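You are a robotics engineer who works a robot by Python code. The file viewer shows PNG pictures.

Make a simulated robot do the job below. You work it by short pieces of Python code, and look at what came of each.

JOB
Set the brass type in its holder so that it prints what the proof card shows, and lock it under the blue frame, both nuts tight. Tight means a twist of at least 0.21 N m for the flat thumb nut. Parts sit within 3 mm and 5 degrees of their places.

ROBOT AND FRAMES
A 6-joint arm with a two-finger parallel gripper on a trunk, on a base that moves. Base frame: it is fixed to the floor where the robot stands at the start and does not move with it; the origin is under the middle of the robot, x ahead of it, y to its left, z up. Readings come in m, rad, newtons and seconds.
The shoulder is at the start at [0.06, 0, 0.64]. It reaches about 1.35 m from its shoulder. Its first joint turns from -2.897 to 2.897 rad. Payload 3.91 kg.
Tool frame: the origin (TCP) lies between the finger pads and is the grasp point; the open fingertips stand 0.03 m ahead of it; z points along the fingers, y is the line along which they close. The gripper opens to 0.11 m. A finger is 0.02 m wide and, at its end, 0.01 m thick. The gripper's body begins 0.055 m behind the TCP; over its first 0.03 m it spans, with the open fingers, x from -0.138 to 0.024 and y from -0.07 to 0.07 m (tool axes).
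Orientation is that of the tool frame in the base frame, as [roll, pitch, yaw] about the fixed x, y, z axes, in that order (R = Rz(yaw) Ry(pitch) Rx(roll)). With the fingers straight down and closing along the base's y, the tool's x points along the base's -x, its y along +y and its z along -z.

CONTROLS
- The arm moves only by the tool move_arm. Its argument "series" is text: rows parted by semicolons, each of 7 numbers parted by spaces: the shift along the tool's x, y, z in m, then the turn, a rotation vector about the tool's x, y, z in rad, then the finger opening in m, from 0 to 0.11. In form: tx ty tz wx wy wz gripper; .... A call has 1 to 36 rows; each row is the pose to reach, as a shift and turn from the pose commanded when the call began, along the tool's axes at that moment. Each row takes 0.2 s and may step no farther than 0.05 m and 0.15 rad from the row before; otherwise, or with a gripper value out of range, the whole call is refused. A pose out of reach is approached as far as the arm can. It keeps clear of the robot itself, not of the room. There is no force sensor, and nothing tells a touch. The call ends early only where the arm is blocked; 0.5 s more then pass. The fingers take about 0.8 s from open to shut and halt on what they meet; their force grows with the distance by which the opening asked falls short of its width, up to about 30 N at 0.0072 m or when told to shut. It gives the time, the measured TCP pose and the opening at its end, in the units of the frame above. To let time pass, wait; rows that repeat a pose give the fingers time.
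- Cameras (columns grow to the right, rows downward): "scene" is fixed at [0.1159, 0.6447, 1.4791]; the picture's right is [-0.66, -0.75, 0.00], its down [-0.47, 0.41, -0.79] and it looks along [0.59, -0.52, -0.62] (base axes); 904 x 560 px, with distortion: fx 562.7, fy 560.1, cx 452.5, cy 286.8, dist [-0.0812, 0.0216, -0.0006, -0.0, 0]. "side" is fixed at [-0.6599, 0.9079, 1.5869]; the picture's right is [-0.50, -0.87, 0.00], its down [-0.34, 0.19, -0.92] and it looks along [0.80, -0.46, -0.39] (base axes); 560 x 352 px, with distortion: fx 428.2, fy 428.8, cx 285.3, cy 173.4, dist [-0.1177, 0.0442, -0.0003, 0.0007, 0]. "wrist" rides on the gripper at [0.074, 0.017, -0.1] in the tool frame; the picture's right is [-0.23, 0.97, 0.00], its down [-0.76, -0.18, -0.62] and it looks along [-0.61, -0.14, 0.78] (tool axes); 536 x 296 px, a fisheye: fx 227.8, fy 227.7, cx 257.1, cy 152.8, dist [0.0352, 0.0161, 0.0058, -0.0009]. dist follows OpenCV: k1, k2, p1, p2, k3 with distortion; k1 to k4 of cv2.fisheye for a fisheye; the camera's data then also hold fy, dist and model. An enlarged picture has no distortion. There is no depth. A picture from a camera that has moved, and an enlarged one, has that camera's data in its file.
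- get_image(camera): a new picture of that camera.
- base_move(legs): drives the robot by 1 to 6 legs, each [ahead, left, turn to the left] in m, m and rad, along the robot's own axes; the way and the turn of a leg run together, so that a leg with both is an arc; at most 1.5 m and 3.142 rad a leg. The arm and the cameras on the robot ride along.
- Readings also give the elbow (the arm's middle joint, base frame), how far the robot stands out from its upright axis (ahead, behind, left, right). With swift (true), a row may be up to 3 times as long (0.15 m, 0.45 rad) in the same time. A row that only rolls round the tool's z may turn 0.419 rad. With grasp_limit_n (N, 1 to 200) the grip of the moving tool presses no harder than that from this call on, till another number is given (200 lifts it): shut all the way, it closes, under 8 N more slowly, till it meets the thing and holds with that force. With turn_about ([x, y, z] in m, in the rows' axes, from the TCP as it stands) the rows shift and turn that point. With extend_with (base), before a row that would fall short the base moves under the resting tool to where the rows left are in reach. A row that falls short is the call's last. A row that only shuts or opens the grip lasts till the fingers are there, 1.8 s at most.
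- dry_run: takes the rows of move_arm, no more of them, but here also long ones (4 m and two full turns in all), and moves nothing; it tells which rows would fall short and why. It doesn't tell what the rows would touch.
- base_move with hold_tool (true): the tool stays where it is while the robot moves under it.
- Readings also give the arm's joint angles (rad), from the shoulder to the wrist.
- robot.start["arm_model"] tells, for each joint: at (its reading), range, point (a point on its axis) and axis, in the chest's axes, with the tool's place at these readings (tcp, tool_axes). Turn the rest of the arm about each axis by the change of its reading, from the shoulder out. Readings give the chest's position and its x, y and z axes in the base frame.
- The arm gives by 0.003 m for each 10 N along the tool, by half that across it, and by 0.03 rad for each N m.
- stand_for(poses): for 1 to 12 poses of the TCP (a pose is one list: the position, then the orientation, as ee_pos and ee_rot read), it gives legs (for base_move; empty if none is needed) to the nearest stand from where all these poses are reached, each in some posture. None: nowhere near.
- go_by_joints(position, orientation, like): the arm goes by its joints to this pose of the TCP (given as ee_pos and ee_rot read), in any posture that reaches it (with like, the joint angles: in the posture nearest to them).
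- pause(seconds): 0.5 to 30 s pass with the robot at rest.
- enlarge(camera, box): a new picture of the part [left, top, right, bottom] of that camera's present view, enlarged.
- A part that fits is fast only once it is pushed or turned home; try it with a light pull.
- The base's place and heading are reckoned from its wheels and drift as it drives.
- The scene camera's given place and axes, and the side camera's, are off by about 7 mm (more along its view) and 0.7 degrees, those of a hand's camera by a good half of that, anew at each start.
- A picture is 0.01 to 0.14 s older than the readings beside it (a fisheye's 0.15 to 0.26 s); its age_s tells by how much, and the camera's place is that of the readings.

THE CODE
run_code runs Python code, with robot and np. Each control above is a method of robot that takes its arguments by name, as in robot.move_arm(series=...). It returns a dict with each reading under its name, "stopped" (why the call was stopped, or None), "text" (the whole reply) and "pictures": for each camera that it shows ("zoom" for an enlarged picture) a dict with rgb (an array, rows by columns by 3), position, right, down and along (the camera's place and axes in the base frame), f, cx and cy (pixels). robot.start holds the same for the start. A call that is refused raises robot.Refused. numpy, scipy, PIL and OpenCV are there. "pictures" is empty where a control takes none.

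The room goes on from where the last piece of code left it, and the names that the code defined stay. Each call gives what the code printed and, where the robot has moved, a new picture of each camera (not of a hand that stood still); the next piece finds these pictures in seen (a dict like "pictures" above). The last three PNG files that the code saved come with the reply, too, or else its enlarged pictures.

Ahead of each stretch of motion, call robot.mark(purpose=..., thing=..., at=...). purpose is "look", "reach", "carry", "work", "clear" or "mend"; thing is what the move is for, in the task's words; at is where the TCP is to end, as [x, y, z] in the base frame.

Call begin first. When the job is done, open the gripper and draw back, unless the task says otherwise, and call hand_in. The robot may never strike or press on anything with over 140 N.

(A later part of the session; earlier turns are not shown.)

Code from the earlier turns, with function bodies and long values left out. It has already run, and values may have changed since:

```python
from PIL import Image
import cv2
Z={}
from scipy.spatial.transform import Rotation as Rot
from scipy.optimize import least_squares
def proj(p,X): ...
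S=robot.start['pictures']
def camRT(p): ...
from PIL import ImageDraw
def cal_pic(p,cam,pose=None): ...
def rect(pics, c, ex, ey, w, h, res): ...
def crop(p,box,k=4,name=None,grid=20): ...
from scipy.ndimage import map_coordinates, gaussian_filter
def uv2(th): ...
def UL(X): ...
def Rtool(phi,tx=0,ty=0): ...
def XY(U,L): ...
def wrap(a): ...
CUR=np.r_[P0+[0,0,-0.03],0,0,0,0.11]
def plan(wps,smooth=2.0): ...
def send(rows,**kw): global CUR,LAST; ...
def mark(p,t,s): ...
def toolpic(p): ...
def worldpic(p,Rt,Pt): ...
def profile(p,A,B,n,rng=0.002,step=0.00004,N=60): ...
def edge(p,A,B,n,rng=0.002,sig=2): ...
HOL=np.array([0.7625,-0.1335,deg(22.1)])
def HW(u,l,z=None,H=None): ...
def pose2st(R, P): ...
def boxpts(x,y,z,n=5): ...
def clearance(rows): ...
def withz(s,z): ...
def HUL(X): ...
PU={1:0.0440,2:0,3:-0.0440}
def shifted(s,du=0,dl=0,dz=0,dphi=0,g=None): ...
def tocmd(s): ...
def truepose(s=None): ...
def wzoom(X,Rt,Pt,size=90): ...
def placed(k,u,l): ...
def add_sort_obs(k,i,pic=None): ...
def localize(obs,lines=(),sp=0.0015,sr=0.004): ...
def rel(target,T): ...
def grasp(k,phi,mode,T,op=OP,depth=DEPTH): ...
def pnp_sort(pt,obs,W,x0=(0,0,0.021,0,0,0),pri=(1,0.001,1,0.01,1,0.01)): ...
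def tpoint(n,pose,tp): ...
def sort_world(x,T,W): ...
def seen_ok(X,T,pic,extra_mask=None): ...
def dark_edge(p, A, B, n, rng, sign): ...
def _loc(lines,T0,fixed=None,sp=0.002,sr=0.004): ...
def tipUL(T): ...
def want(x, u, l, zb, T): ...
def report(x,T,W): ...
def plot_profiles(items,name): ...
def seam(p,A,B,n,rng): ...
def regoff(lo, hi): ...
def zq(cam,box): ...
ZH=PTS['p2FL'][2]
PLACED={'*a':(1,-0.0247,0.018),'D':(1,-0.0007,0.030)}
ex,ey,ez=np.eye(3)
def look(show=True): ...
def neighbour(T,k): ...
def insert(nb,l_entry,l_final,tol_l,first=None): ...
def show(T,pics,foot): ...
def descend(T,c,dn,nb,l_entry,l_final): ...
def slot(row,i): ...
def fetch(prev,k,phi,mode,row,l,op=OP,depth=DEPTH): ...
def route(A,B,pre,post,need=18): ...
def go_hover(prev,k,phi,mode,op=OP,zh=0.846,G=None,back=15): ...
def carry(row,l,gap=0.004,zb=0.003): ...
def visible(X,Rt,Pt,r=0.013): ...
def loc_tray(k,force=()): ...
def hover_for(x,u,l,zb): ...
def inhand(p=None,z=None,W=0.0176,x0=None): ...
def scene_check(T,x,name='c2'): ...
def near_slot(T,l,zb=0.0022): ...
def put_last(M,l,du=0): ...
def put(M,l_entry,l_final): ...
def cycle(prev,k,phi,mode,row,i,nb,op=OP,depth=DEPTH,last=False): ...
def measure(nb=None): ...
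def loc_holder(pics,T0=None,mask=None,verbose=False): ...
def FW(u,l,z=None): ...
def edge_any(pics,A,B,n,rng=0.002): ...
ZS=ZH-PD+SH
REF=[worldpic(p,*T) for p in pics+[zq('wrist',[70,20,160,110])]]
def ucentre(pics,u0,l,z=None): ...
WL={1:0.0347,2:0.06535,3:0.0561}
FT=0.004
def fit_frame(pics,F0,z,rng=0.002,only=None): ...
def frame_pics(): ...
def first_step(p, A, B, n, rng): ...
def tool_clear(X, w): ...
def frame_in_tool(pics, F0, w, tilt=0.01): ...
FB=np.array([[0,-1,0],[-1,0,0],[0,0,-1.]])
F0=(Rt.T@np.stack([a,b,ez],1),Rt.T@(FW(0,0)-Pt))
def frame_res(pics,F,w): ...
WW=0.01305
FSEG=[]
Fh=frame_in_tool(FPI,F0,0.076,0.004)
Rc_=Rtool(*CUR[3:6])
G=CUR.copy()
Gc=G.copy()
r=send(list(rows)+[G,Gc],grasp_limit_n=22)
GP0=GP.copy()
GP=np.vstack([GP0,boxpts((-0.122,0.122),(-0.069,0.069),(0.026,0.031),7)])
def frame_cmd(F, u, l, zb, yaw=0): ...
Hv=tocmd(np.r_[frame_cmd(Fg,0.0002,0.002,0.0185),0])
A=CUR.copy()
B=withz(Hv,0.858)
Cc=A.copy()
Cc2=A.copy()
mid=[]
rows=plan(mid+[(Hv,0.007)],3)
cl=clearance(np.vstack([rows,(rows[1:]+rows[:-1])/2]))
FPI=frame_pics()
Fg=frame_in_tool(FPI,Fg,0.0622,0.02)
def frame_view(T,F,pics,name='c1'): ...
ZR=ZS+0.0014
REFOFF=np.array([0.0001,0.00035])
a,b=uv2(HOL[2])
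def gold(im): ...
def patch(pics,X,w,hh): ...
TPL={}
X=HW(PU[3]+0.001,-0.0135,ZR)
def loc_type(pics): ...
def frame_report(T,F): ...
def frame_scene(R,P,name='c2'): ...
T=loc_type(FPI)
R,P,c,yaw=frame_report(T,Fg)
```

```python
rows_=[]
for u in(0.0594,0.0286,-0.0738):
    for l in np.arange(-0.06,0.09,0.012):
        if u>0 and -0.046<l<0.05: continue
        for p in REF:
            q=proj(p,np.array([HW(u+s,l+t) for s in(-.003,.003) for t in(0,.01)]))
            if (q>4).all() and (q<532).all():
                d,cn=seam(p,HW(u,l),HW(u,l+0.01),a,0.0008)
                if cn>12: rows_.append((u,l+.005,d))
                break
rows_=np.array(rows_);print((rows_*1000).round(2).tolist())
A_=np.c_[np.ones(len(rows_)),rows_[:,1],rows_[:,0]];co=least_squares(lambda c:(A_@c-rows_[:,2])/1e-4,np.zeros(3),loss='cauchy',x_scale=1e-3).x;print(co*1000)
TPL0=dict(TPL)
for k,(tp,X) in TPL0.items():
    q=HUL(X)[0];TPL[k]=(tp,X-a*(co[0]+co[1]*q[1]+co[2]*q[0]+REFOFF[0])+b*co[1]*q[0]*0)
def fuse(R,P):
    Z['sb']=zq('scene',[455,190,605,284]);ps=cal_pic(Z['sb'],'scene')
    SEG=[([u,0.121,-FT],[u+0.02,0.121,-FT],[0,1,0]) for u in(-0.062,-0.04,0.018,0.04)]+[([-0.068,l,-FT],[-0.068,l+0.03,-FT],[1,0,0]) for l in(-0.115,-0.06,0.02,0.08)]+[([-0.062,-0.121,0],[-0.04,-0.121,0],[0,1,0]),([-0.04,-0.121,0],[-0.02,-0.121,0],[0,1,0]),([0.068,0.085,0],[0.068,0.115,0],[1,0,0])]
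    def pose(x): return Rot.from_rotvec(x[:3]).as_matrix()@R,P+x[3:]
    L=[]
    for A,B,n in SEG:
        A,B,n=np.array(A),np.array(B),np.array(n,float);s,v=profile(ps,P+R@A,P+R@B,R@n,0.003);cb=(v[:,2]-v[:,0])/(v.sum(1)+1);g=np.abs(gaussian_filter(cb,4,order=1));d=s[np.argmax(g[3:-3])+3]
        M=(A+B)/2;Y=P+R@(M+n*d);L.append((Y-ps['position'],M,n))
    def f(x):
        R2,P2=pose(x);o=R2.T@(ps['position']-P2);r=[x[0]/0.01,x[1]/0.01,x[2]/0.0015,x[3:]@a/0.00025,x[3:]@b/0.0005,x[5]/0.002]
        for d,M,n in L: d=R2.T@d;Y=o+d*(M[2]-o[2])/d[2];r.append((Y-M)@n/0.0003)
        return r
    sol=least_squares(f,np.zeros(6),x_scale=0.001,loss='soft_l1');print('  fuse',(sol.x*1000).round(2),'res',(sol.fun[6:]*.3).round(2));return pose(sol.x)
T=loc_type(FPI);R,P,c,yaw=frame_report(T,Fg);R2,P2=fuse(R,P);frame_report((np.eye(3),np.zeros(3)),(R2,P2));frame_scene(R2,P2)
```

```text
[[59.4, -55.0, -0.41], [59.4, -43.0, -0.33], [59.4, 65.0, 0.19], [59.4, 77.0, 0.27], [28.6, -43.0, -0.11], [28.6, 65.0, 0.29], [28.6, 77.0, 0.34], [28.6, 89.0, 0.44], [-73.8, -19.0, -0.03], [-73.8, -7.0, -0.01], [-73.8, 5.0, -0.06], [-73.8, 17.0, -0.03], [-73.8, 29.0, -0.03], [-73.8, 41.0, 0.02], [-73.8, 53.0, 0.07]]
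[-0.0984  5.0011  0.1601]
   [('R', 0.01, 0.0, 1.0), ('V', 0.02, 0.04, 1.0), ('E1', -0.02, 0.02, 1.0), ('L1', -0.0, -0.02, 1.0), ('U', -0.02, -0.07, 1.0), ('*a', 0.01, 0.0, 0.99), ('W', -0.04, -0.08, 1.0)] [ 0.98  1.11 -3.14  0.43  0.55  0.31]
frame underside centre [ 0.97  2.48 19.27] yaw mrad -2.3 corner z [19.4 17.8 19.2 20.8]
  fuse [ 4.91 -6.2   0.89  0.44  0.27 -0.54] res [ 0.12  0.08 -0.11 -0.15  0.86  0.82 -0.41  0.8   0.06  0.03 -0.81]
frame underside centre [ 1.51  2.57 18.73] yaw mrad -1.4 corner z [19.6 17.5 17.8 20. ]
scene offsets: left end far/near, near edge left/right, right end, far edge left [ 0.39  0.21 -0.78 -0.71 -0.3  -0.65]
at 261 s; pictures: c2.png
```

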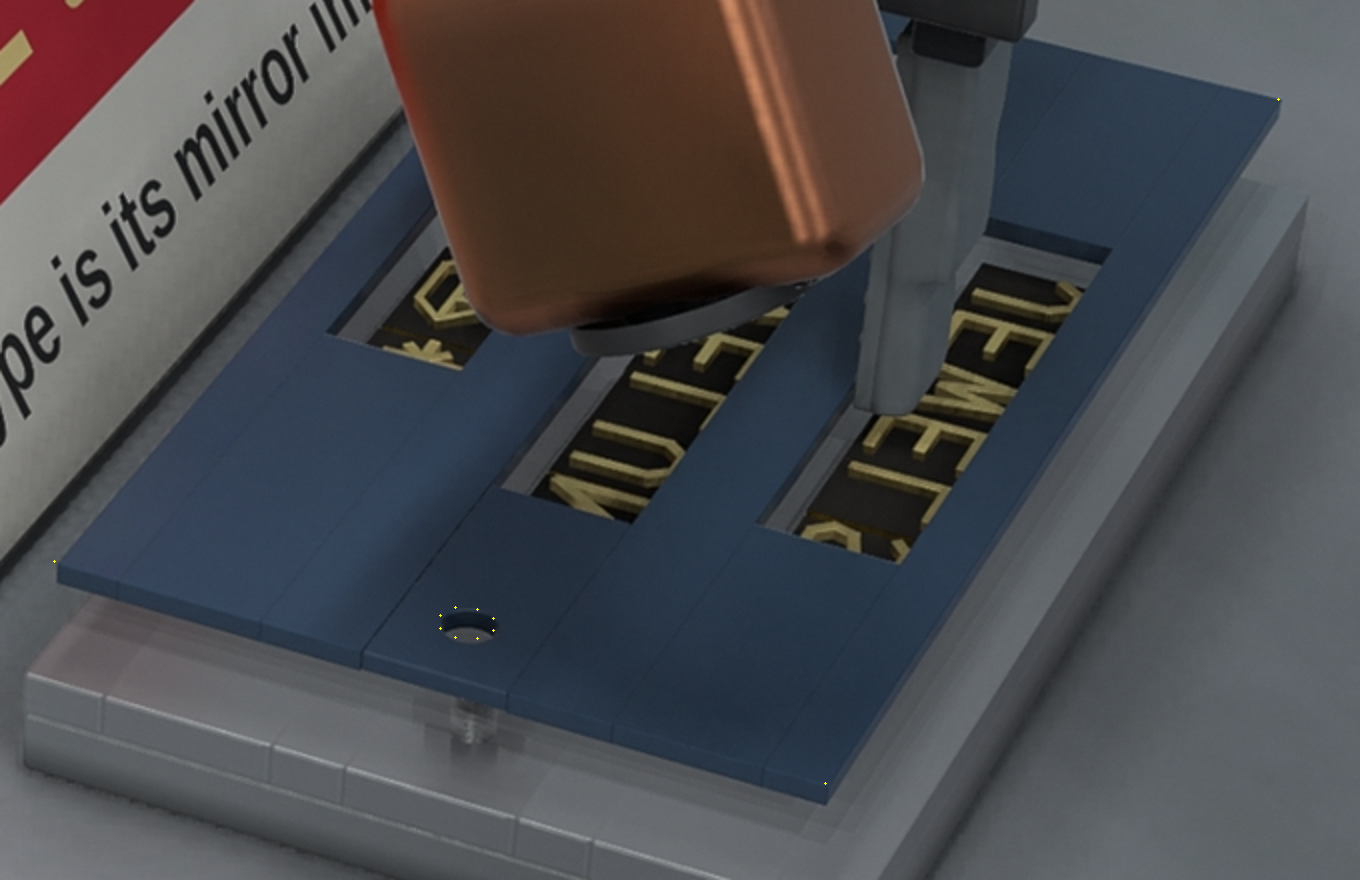

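```python
A=shifted(CUR,-0.0007,-0.0031,-0.0043,0.002);d=A-CUR
mark('carry','blue frame',A);send([CUR+d*np.array([.5,.5,.3,.5,0,0,0]),CUR+d*np.array([.9,.9,.7,.9,0,0,0]),A])
FPI=frame_pics();Fg=frame_in_tool(FPI,Fg,0.0622,0.02);T=loc_type(FPI);R,P,c,yaw=frame_report(T,Fg);frame_scene(R,P);frame_view(T,Fg,FPI)
```

```text
t=262.2 n=3 err mm [-0.8  1.3  2. ] mrad [ 5.5 -2.   1.8] w=0.0622 q6=-2.155 stop=None
  frame in tool P [-0.75 -0.01 26.18] rot mrad [-5.  -1.5  4.4] n 49 mad mm 0.08
   [('R', -0.03, 0.02, 1.0), ('V', 0.02, 0.01, 1.0), ('E1', -0.02, 0.02, 1.0), ('L1', 0.04, -0.05, 1.0), ('U', 0.03, -0.11, 1.0), ('*a', -0.02, 0.01, 1.0), ('W', -0.1, -0.08, 0.98)] [1.73 0.8  2.22 0.89 1.16 1.11]
frame underside centre [ 0.93 -0.17 15.7 ] yaw mrad 4.9 corner z [15.6 14.4 15.8 16.9]
scene offsets: left end far/near, near edge left/right, right end, far edge left [-0.86 -0.53 -0.85 -0.66  1.04 -0.26]
at 262 s; pictures: scene, wrist, side, c2.png, c1.png
```

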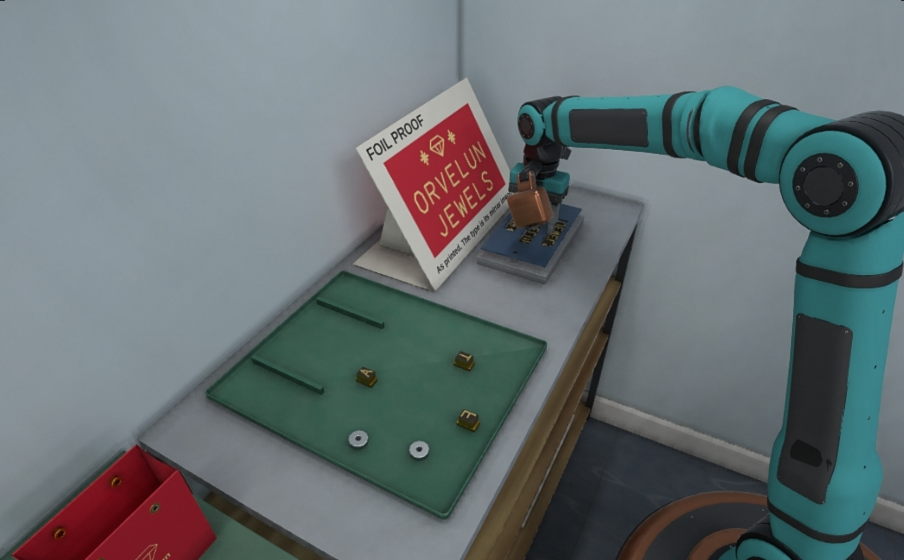

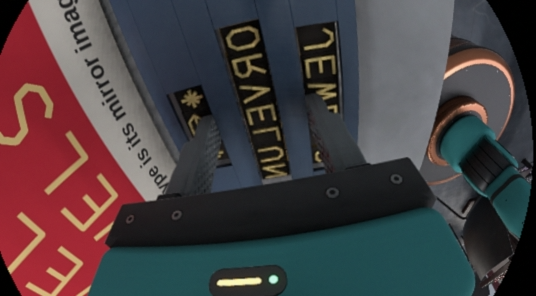

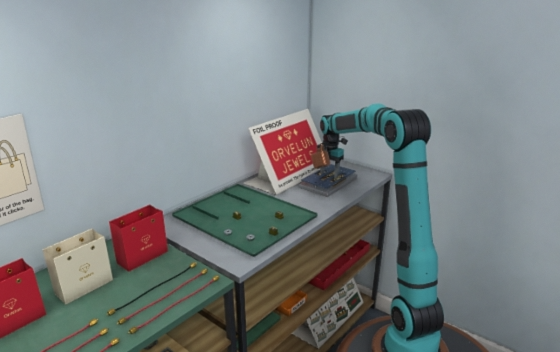

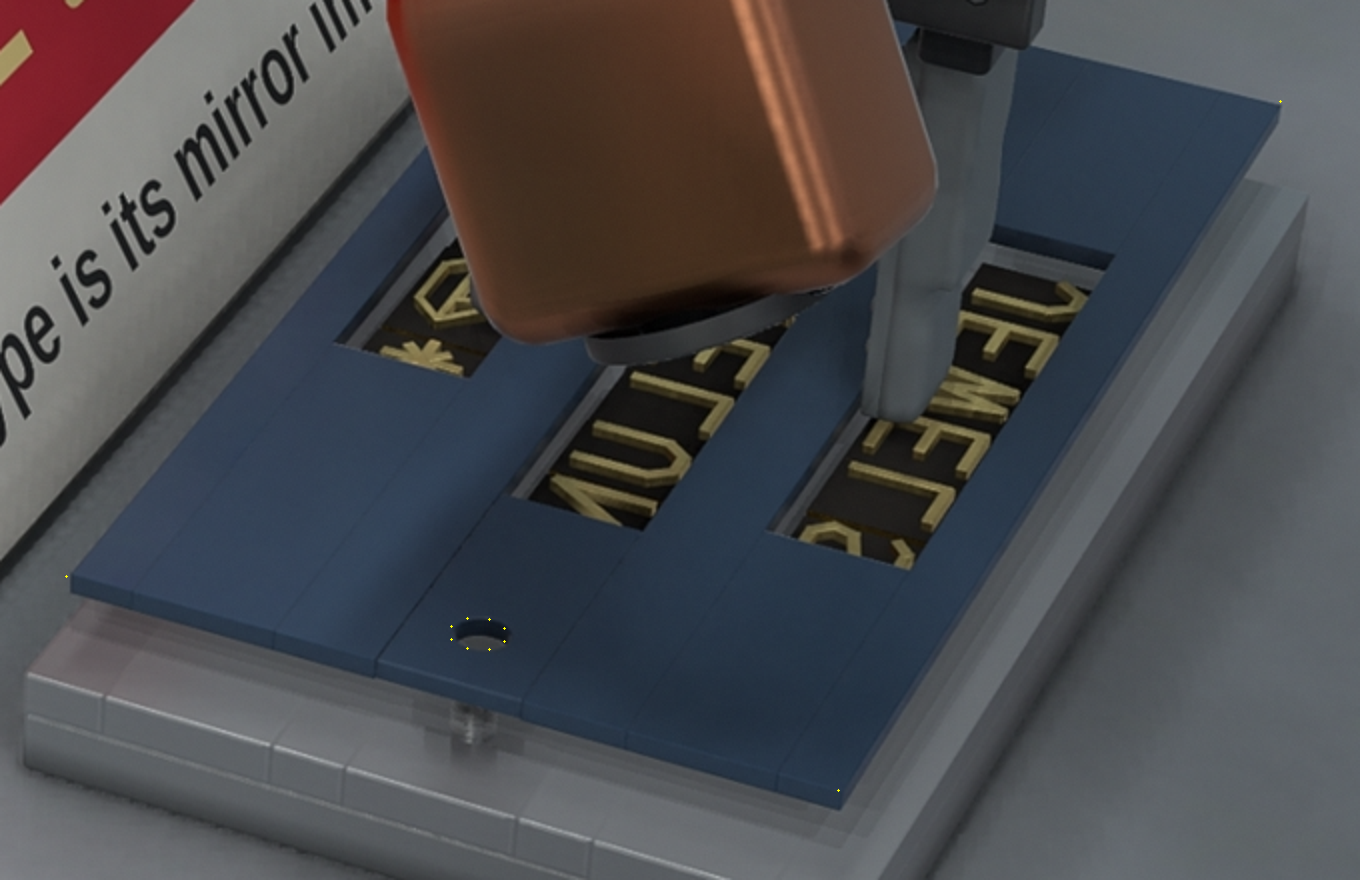

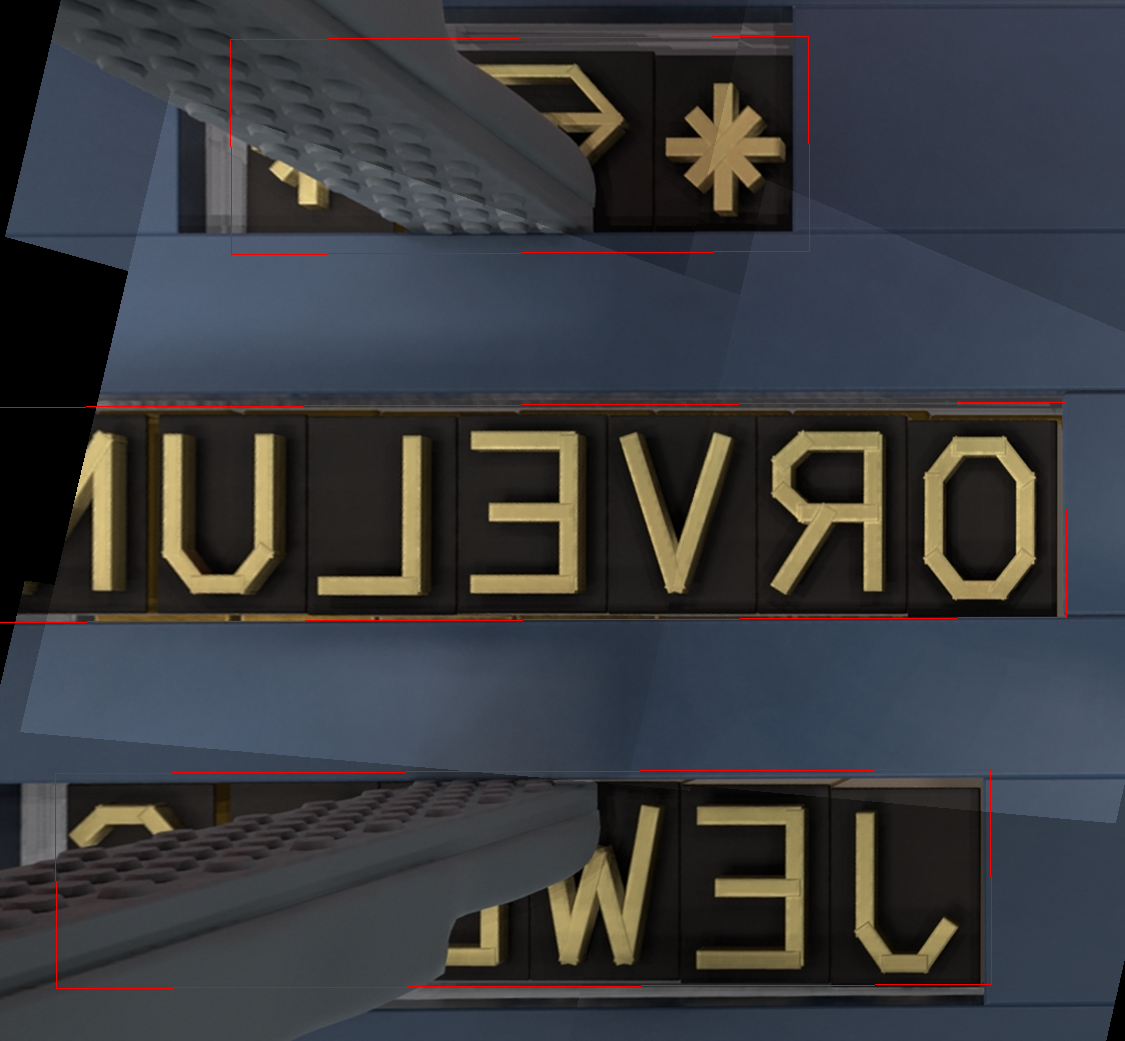

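```python
import inspect
FPI=frame_pics();Fg=frame_in_tool(FPI,Fg,0.0622,0.02);T=loc_type(FPI);frame_report(T,Fg);frame_view(T,Fg,FPI)
print(CUR)
```

```text
  frame in tool P [-0.75 -0.03 26.18] rot mrad [-5.7 -1.8  4.2] n 49 mad mm 0.062
   [('R', -0.02, 0.02, 1.0), ('V', -0.0, 0.02, 1.0), ('E1', -0.02, 0.02, 1.0), ('L1', 0.04, -0.05, 1.0), ('U', 0.03, -0.11, 1.0), ('*a', -0.01, 0.01, 1.0), ('W', -0.1, -0.08, 0.98)] [1.73 0.92 2.31 0.9  1.16 1.11]
frame underside centre [ 0.95 -0.16 15.7 ] yaw mrad 5.2 corner z [15.6 14.4 15.8 17. ]
[ 0.7628 -0.1351  0.8336  1.9628 -0.0034 -0.0007  0.    ]
at 262 s; pictures: c1.png
```

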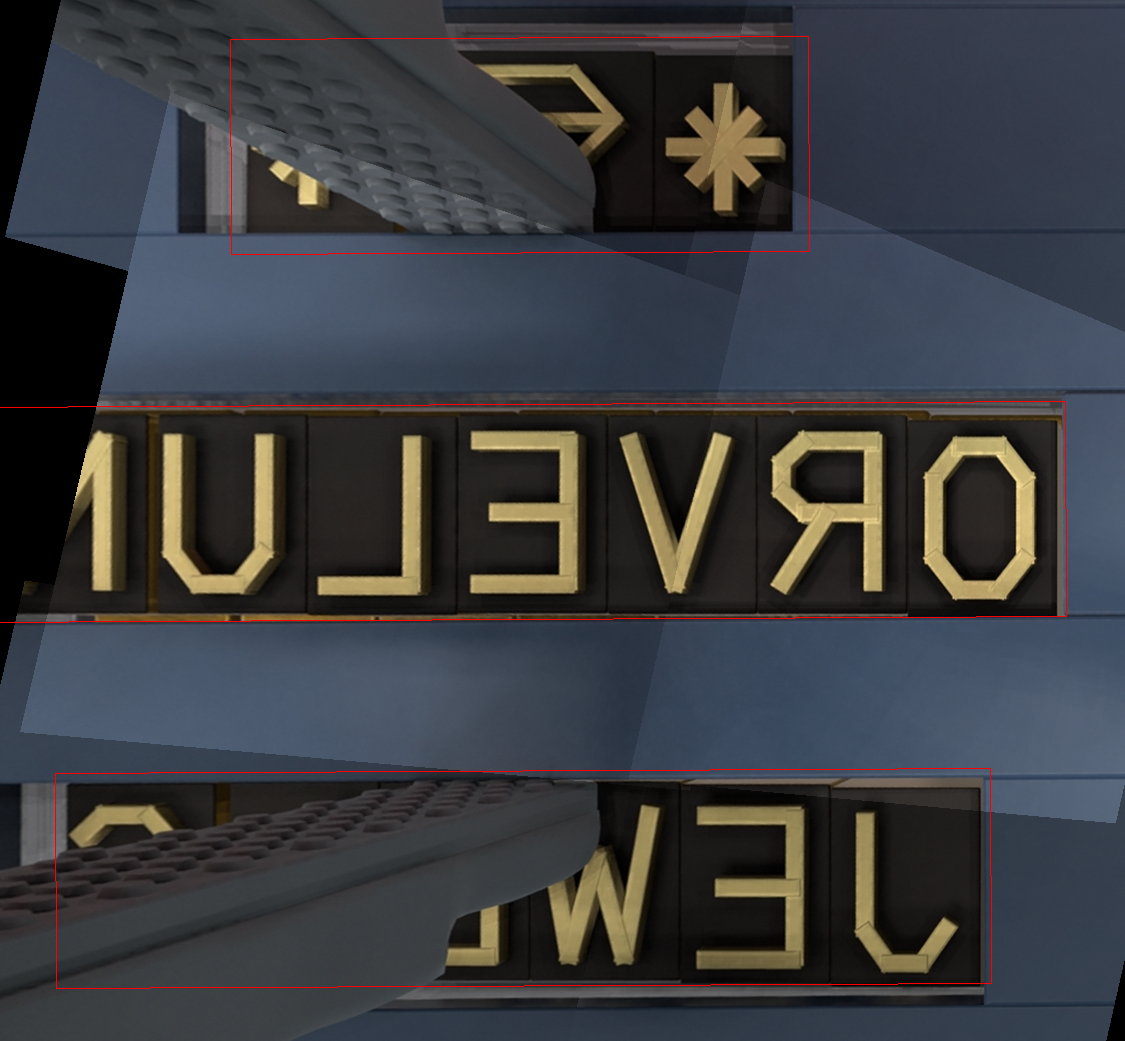

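```python
s=shifted(CUR,du=-0.0007,dl=0.0002,dz=-0.0008,dphi=-0.004)
mark('carry','blue frame',s)
send([s])
FPI=frame_pics();Fg=frame_in_tool(FPI,Fg,0.0622,0.02);T=loc_type(FPI);frame_report(T,Fg);frame_view(T,Fg,FPI)
```

```text
t=262.8 n=1 err mm [-0.7  2.   1.2] mrad [ 2.5  0.1 -3.2] w=0.0622 q6=-2.149 stop=None
  frame in tool P [-0.72  0.02 26.19] rot mrad [-3.8 -2.2  4.2] n 50 mad mm 0.097
   [('R', -0.09, 0.11, 1.0), ('V', -0.04, 0.07, 1.0), ('E1', -0.05, 0.03, 1.0), ('L1', 0.02, -0.06, 1.0), ('U', 0.01, -0.16, 1.0), ('*a', -0.17, 0.06, 1.0), ('W', -0.06, -0.03, 0.98)] [1.83 0.61 5.71 1.59 1.51 1.62]
frame underside centre [ 0.99  0.08 15.4 ] yaw mrad 4.5 corner z [15.5 14.2 15.3 16.6]
at 263 s; pictures: scene, wrist, side, c1.png
```

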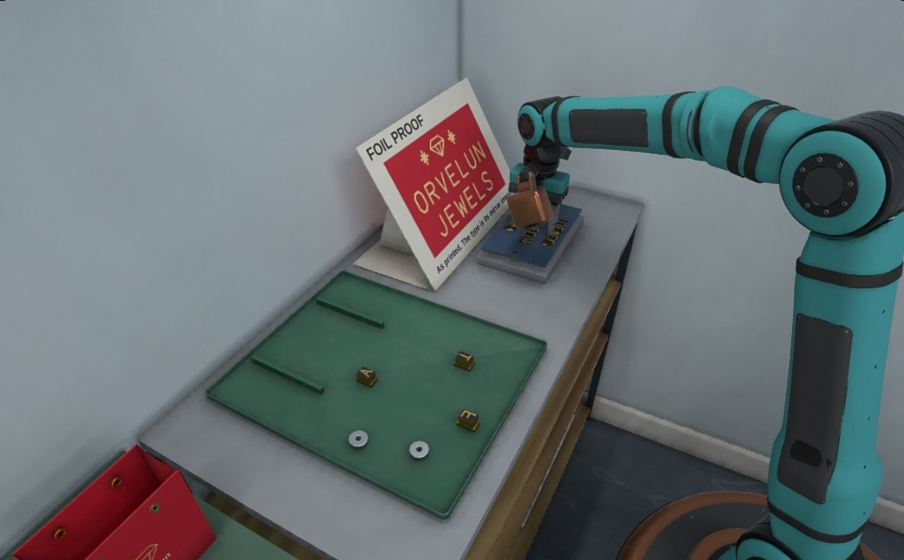

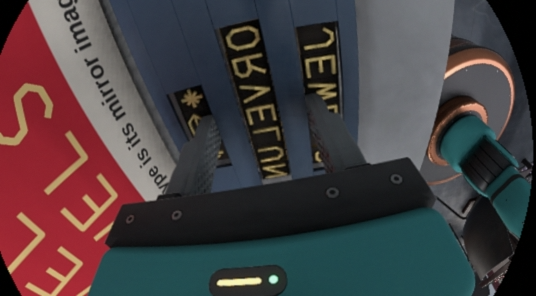

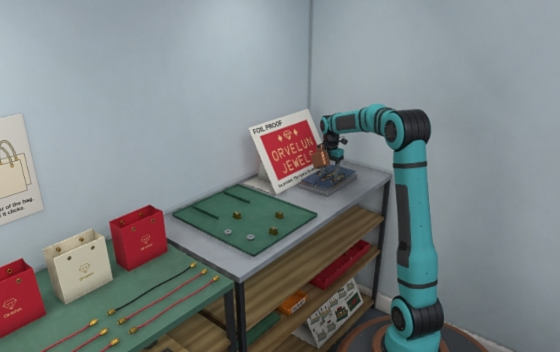

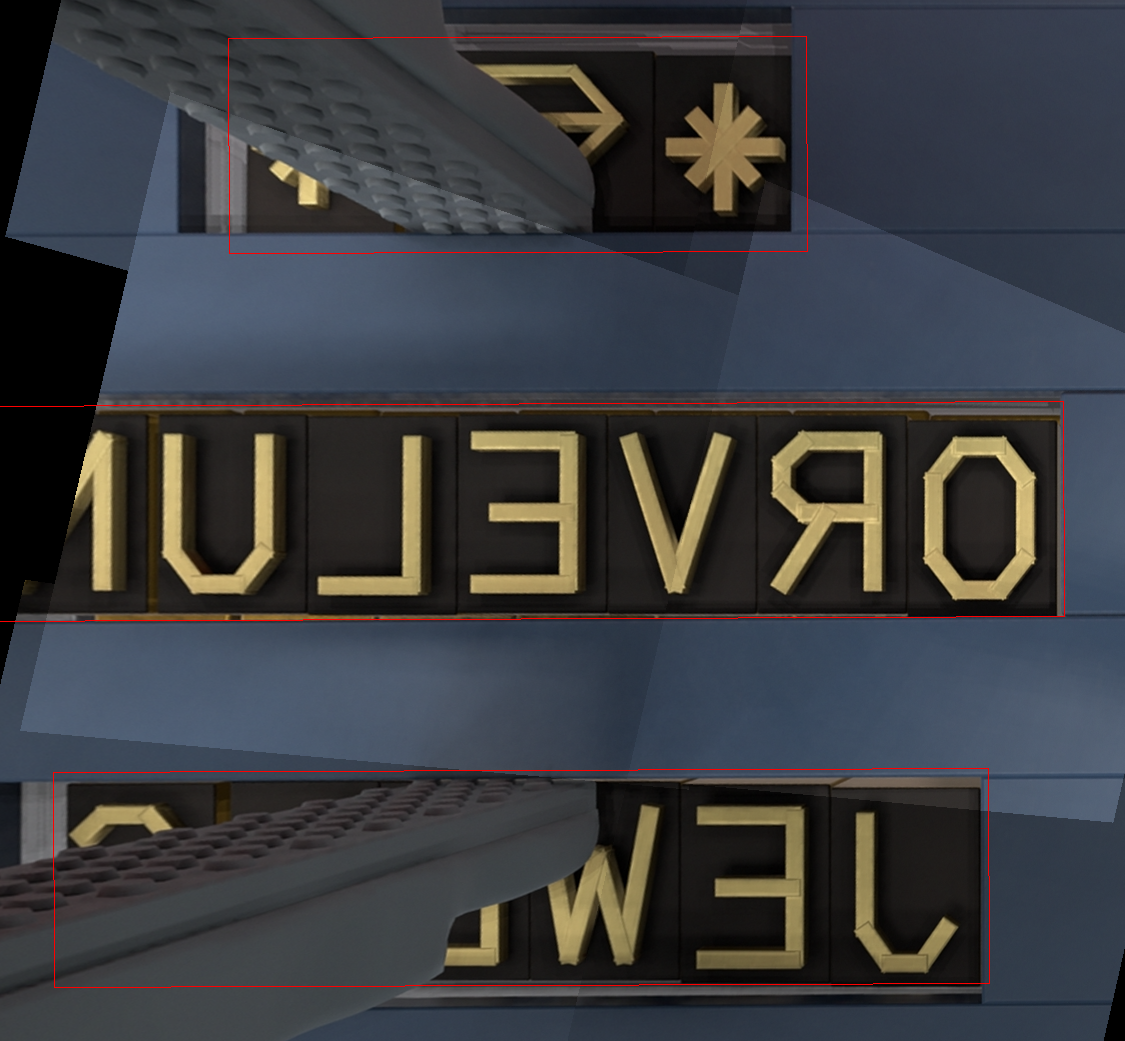

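```python
s=shifted(CUR,du=-0.0009,dl=0.0,dz=-0.0003,dphi=-0.004)
mark('carry','blue frame',s)
send([s])
FPI=frame_pics();Fg=frame_in_tool(FPI,Fg,0.0622,0.02);T=loc_type(FPI);frame_report(T,Fg);frame_view(T,Fg,FPI)
```

```text
t=263.3 n=1 err mm [-1.   2.8  1.9] mrad [ 3.2 -1.7  5.8] w=0.0622 q6=-2.149 stop=None
  frame in tool P [-0.72 -0.02 26.23] rot mrad [-5.9 -0.4  3.8] n 50 mad mm 0.066
   [('R', -0.02, 0.04, 1.0), ('V', 0.02, 0.02, 1.0), ('E1', -0.01, 0.02, 1.0), ('L1', 0.04, -0.05, 1.0), ('U', 0.03, -0.11, 1.0), ('*a', -0.01, 0.02, 1.0), ('W', -0.14, -0.07, 0.94)] [2.13 1.02 1.43 1.51 1.21 0.72]
frame underside centre [-0.07 -0.17 14.16] yaw mrad -3.3 corner z [13.9 12.9 14.4 15.4]
at 263 s; pictures: scene, wrist, side, c1.png
```

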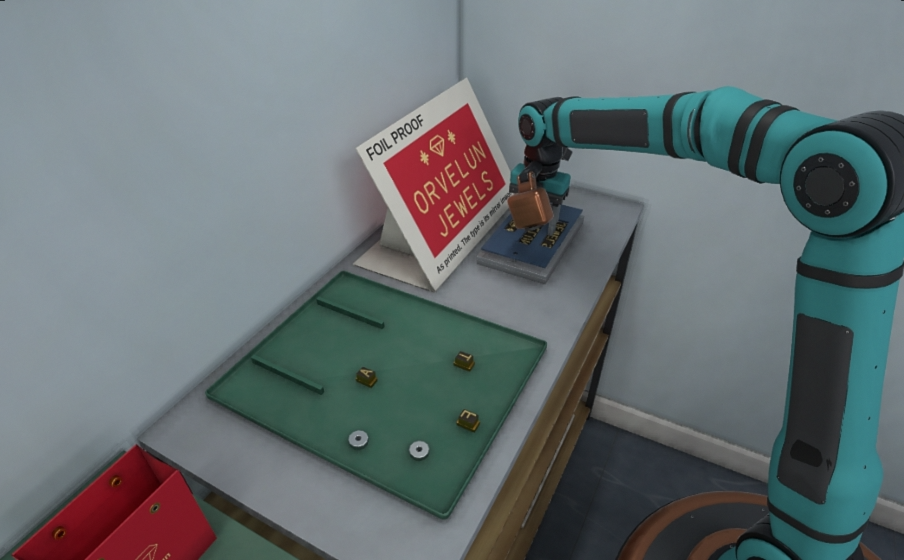

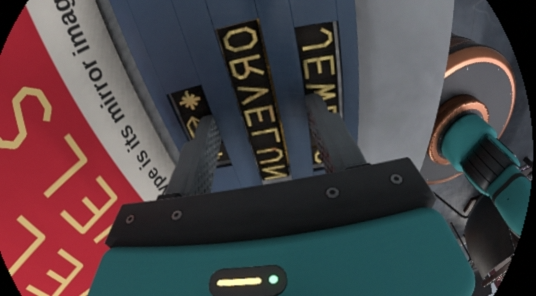

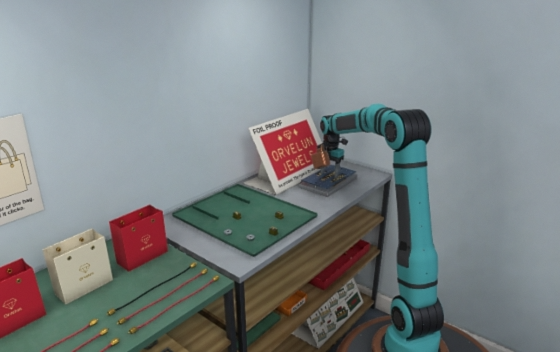

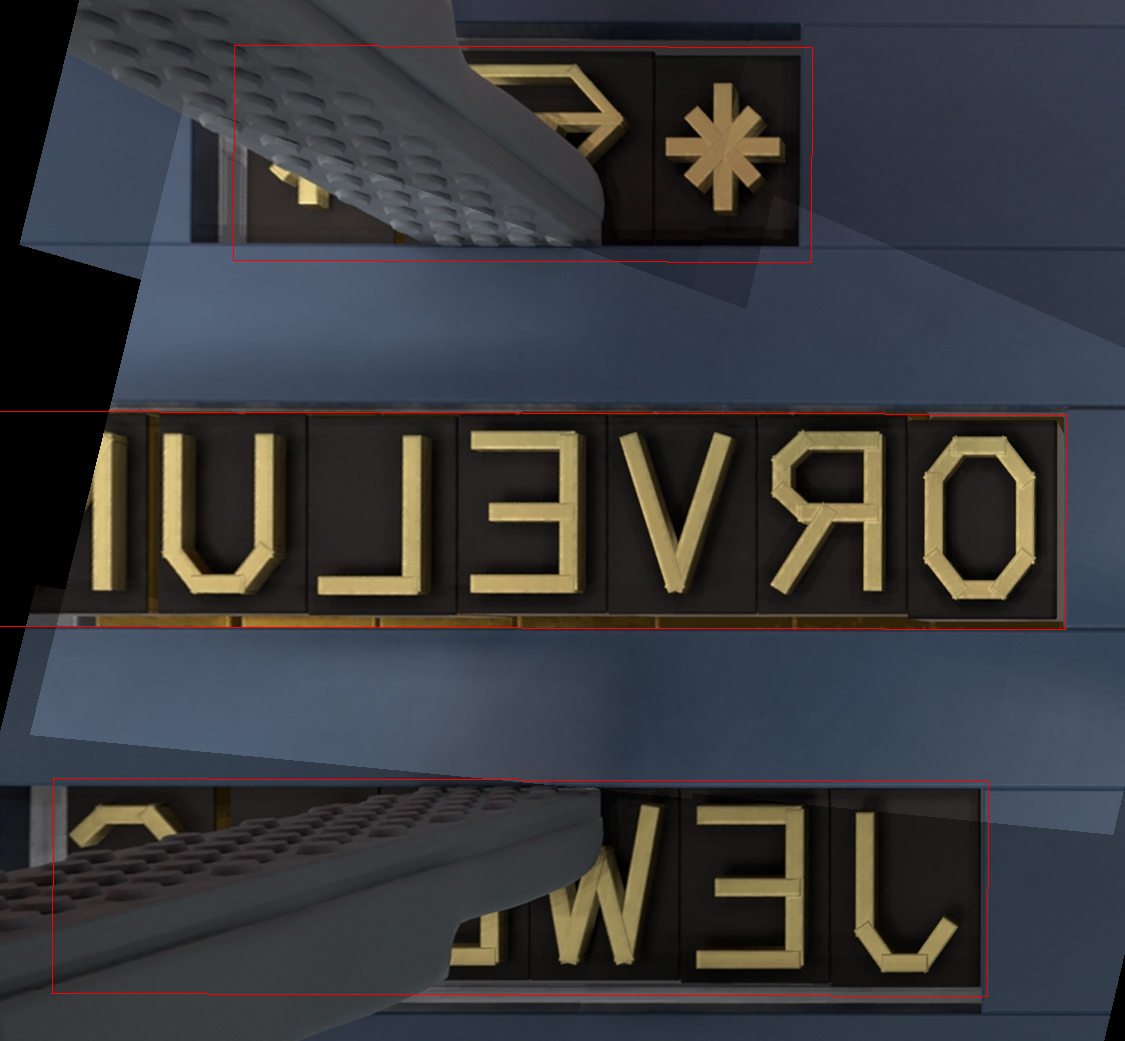

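```python
s=shifted(CUR,g=0.072)
mark('clear','blue frame',s)
send([s],grasp_limit_n=200)
FPI=frame_pics();T=loc_type(FPI)
a,b=uv2(HOL[2]);im=Image.fromarray(rect([worldpic(p,*T) for p in FPI[::-1]],HW(0,-0.005,ZS),-b,-a,0.135,0.125,0.00012));im.save('c1.png')
p=zq('scene',[455,190,605,284]);Image.fromarray(p['rgb']).save('c2.png')
w=robot.enlarge(camera='wrist',box=[120,0,400,200])['pictures']['zoom'];Image.fromarray(w['rgb']).save('c3.png')
```

```text
t=263.9 n=1 err mm [-0.9  2.9  1.9] mrad [ 1.9 -1.2 -0.2] w=0.0719 q6=-2.149 stop=None
   [('R', -0.02, 0.05, 1.0), ('V', 0.02, 0.03, 1.0), ('E1', -0.0, 0.02, 1.0), ('L1', 0.04, -0.05, 1.0), ('U', 0.03, -0.11, 1.0), ('*a', -0.01, -0.0, 1.0), ('W', -0.1, -0.08, 0.81)] [2.01 1.06 1.59 0.55 1.27 0.78]
at 264 s; pictures: scene, wrist, side, c1.png, c2.png, c3.png
```

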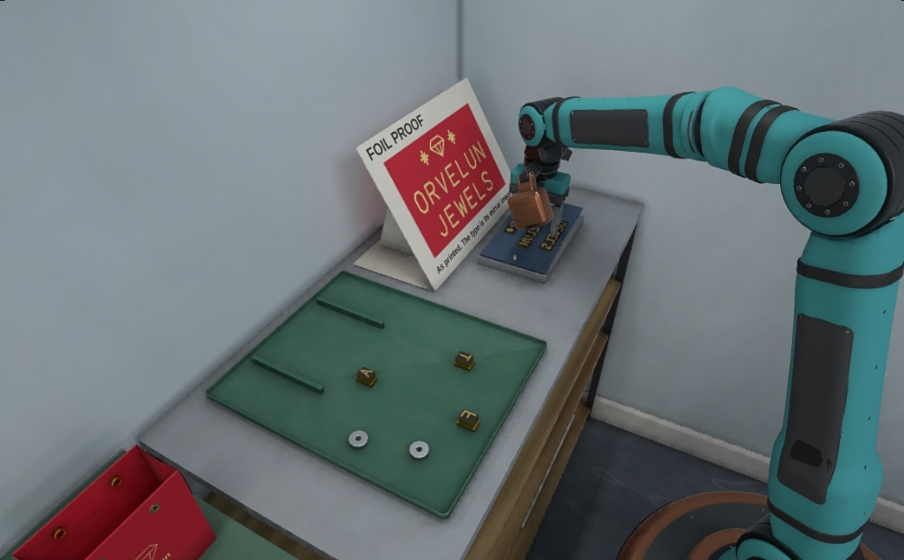

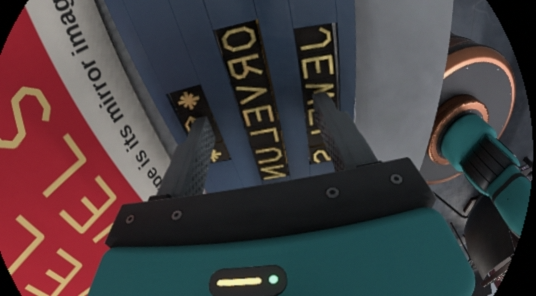

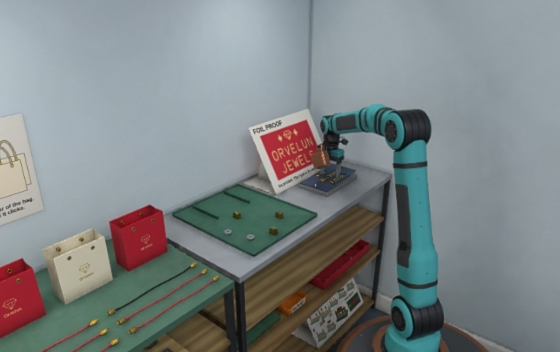

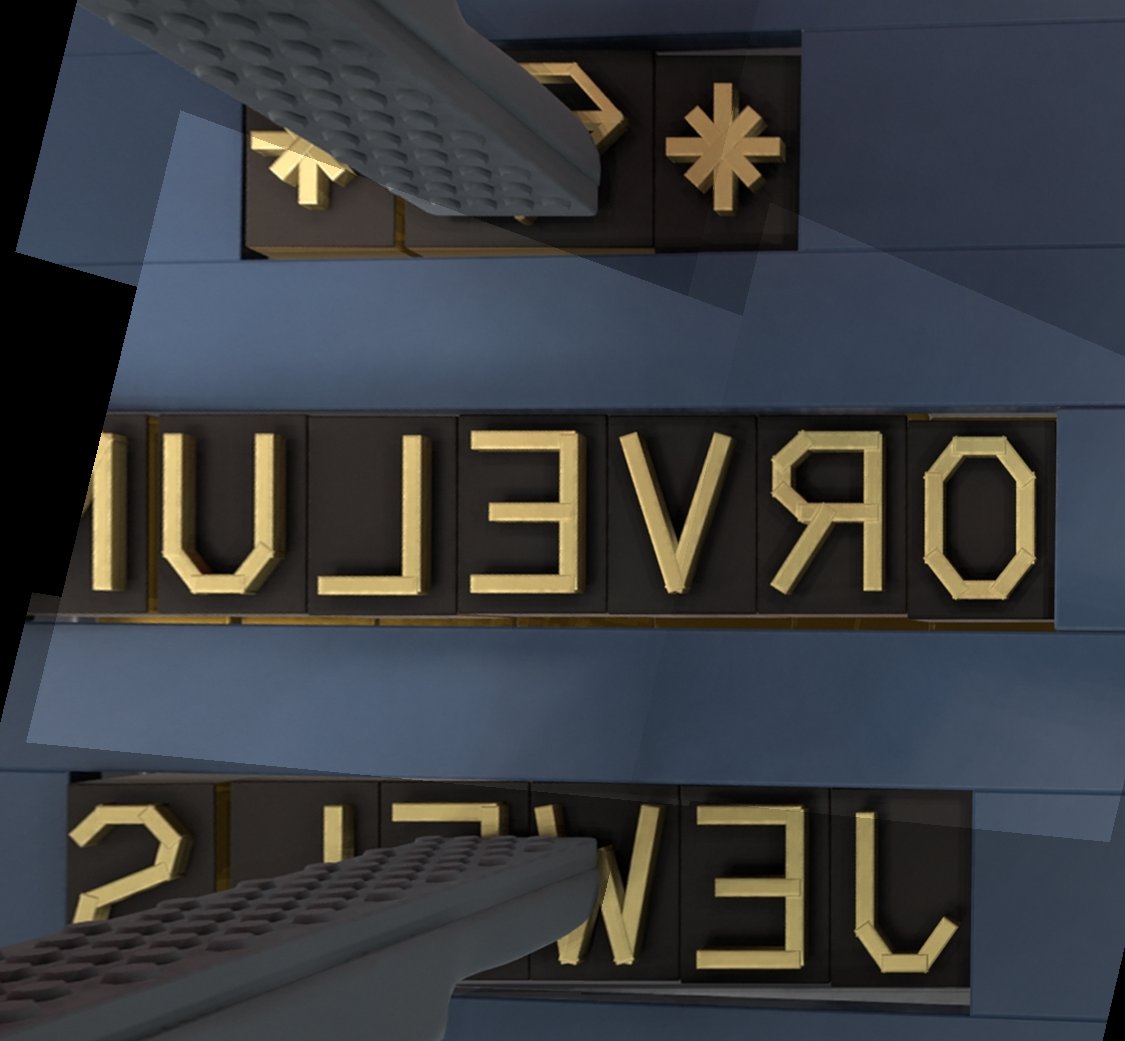

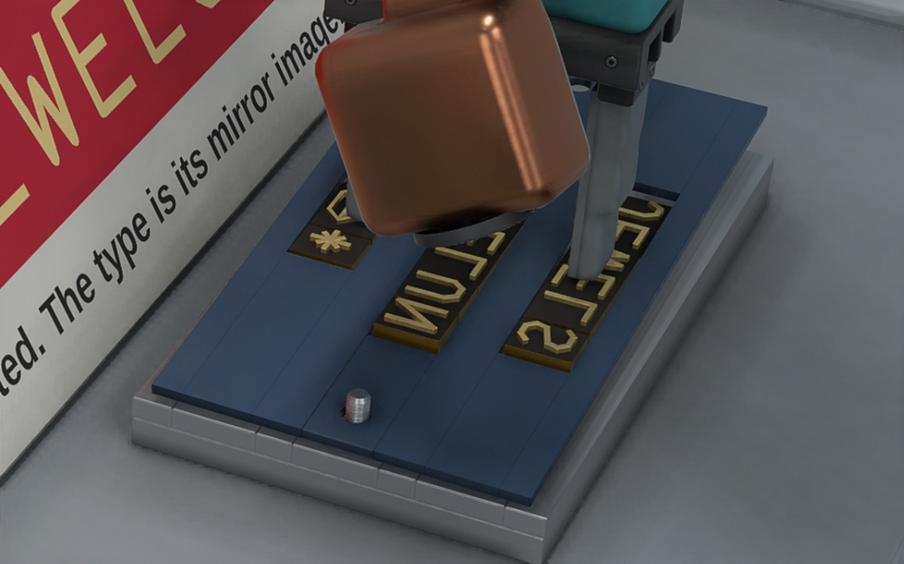

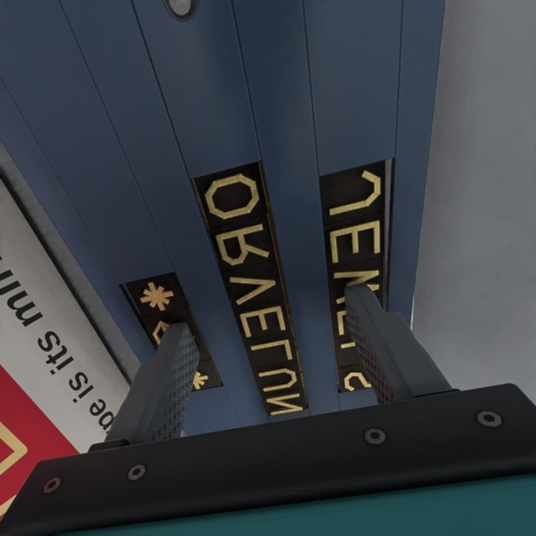

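```python
print(WL,PU,FT,ZS-ZH)
Z1=wzoom(HW(0,-0.1059,ZH+0.014),*T);Z2=wzoom(HW(-0.02,-0.06,ZH+0.014),*T)
Image.fromarray(Z1['rgb']).save('c1.png');Image.fromarray(Z2['rgb']).save('c2.png')
p=zq('scene',[520,190,610,246]);Image.fromarray(p['rgb']).save('c3.png')
print(HUL(Z1['position'])*1000)
```

```text
{1: 0.0347, 2: 0.06535, 3: 0.0561} {1: 0.044, 2: 0, 3: -0.044} 0.004 0.011900000000000022
[[-18.495 -74.971 144.052]]
at 264 s; pictures: c1.png, c2.png, c3.png
```

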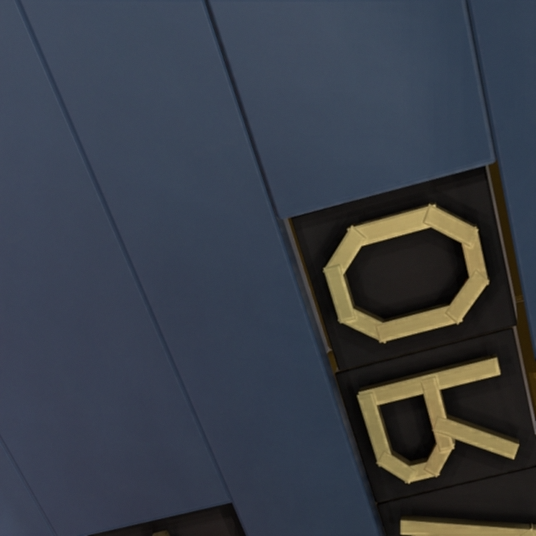

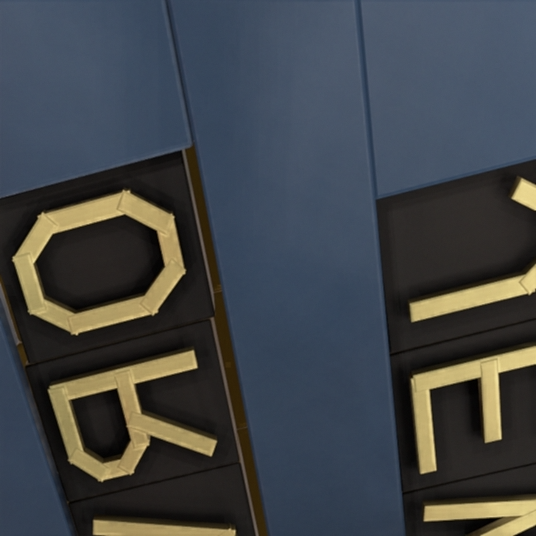

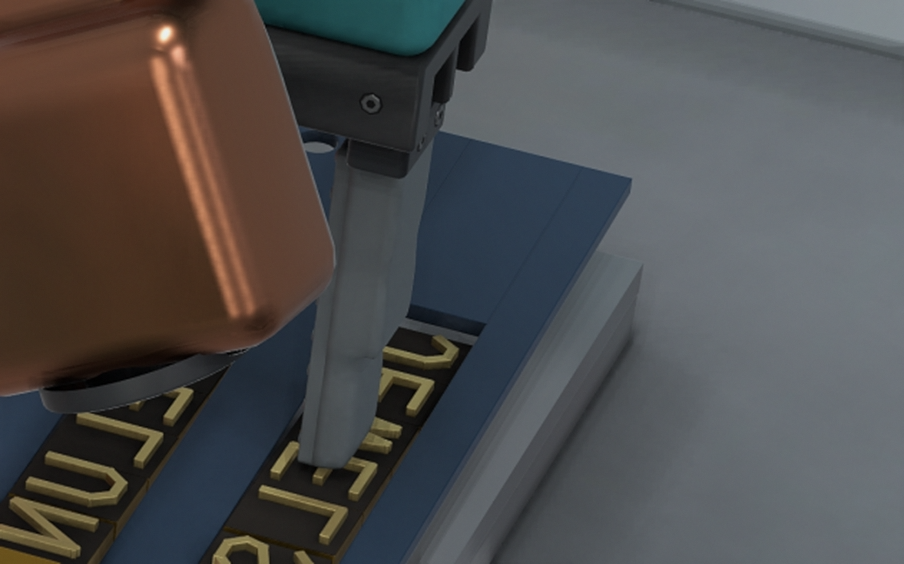

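```python
print(len(FSEG))
a,b=uv2(HOL[2]);RH=np.stack([a,b,ez],1)
def fguess(th,u=0,l=0):
    R=RH@Rot.from_rotvec([-th,0,0]).as_matrix()
    P=HW(u,l+0.121,ZH)+R@[0,-0.121,FT]
    return R,P
R0,P0=fguess(0.078,0,0.0005)
F0=(T[0].T@R0,T[0].T@(P0-T[1]))
F1=frame_in_tool(FPI,F0,0.072,0.03)
Rf,Pf,c,yaw=frame_report(T,F1)
frame_view(T,F1,FPI)
frame_scene(Rf,Pf)
z=zq('wrist',[165,70,225,130]);Image.fromarray(z['rgb']).save('c3.png')
```

```text
92
  frame in tool P [-0.9  -1.06 30.81] rot mrad [-3.2 86.6 11.4] n 60 mad mm 0.109
frame underside centre [0.09 0.09 9.64] yaw mrad -11.0 corner z [-0.9 19.2 20.2  0.1]
scene offsets: left end far/near, near edge left/right, right end, far edge left [-1.14 -0.34 -0.24 -0.7   1.14  0.09]
at 264 s; pictures: c1.png, c2.png, c3.png
```

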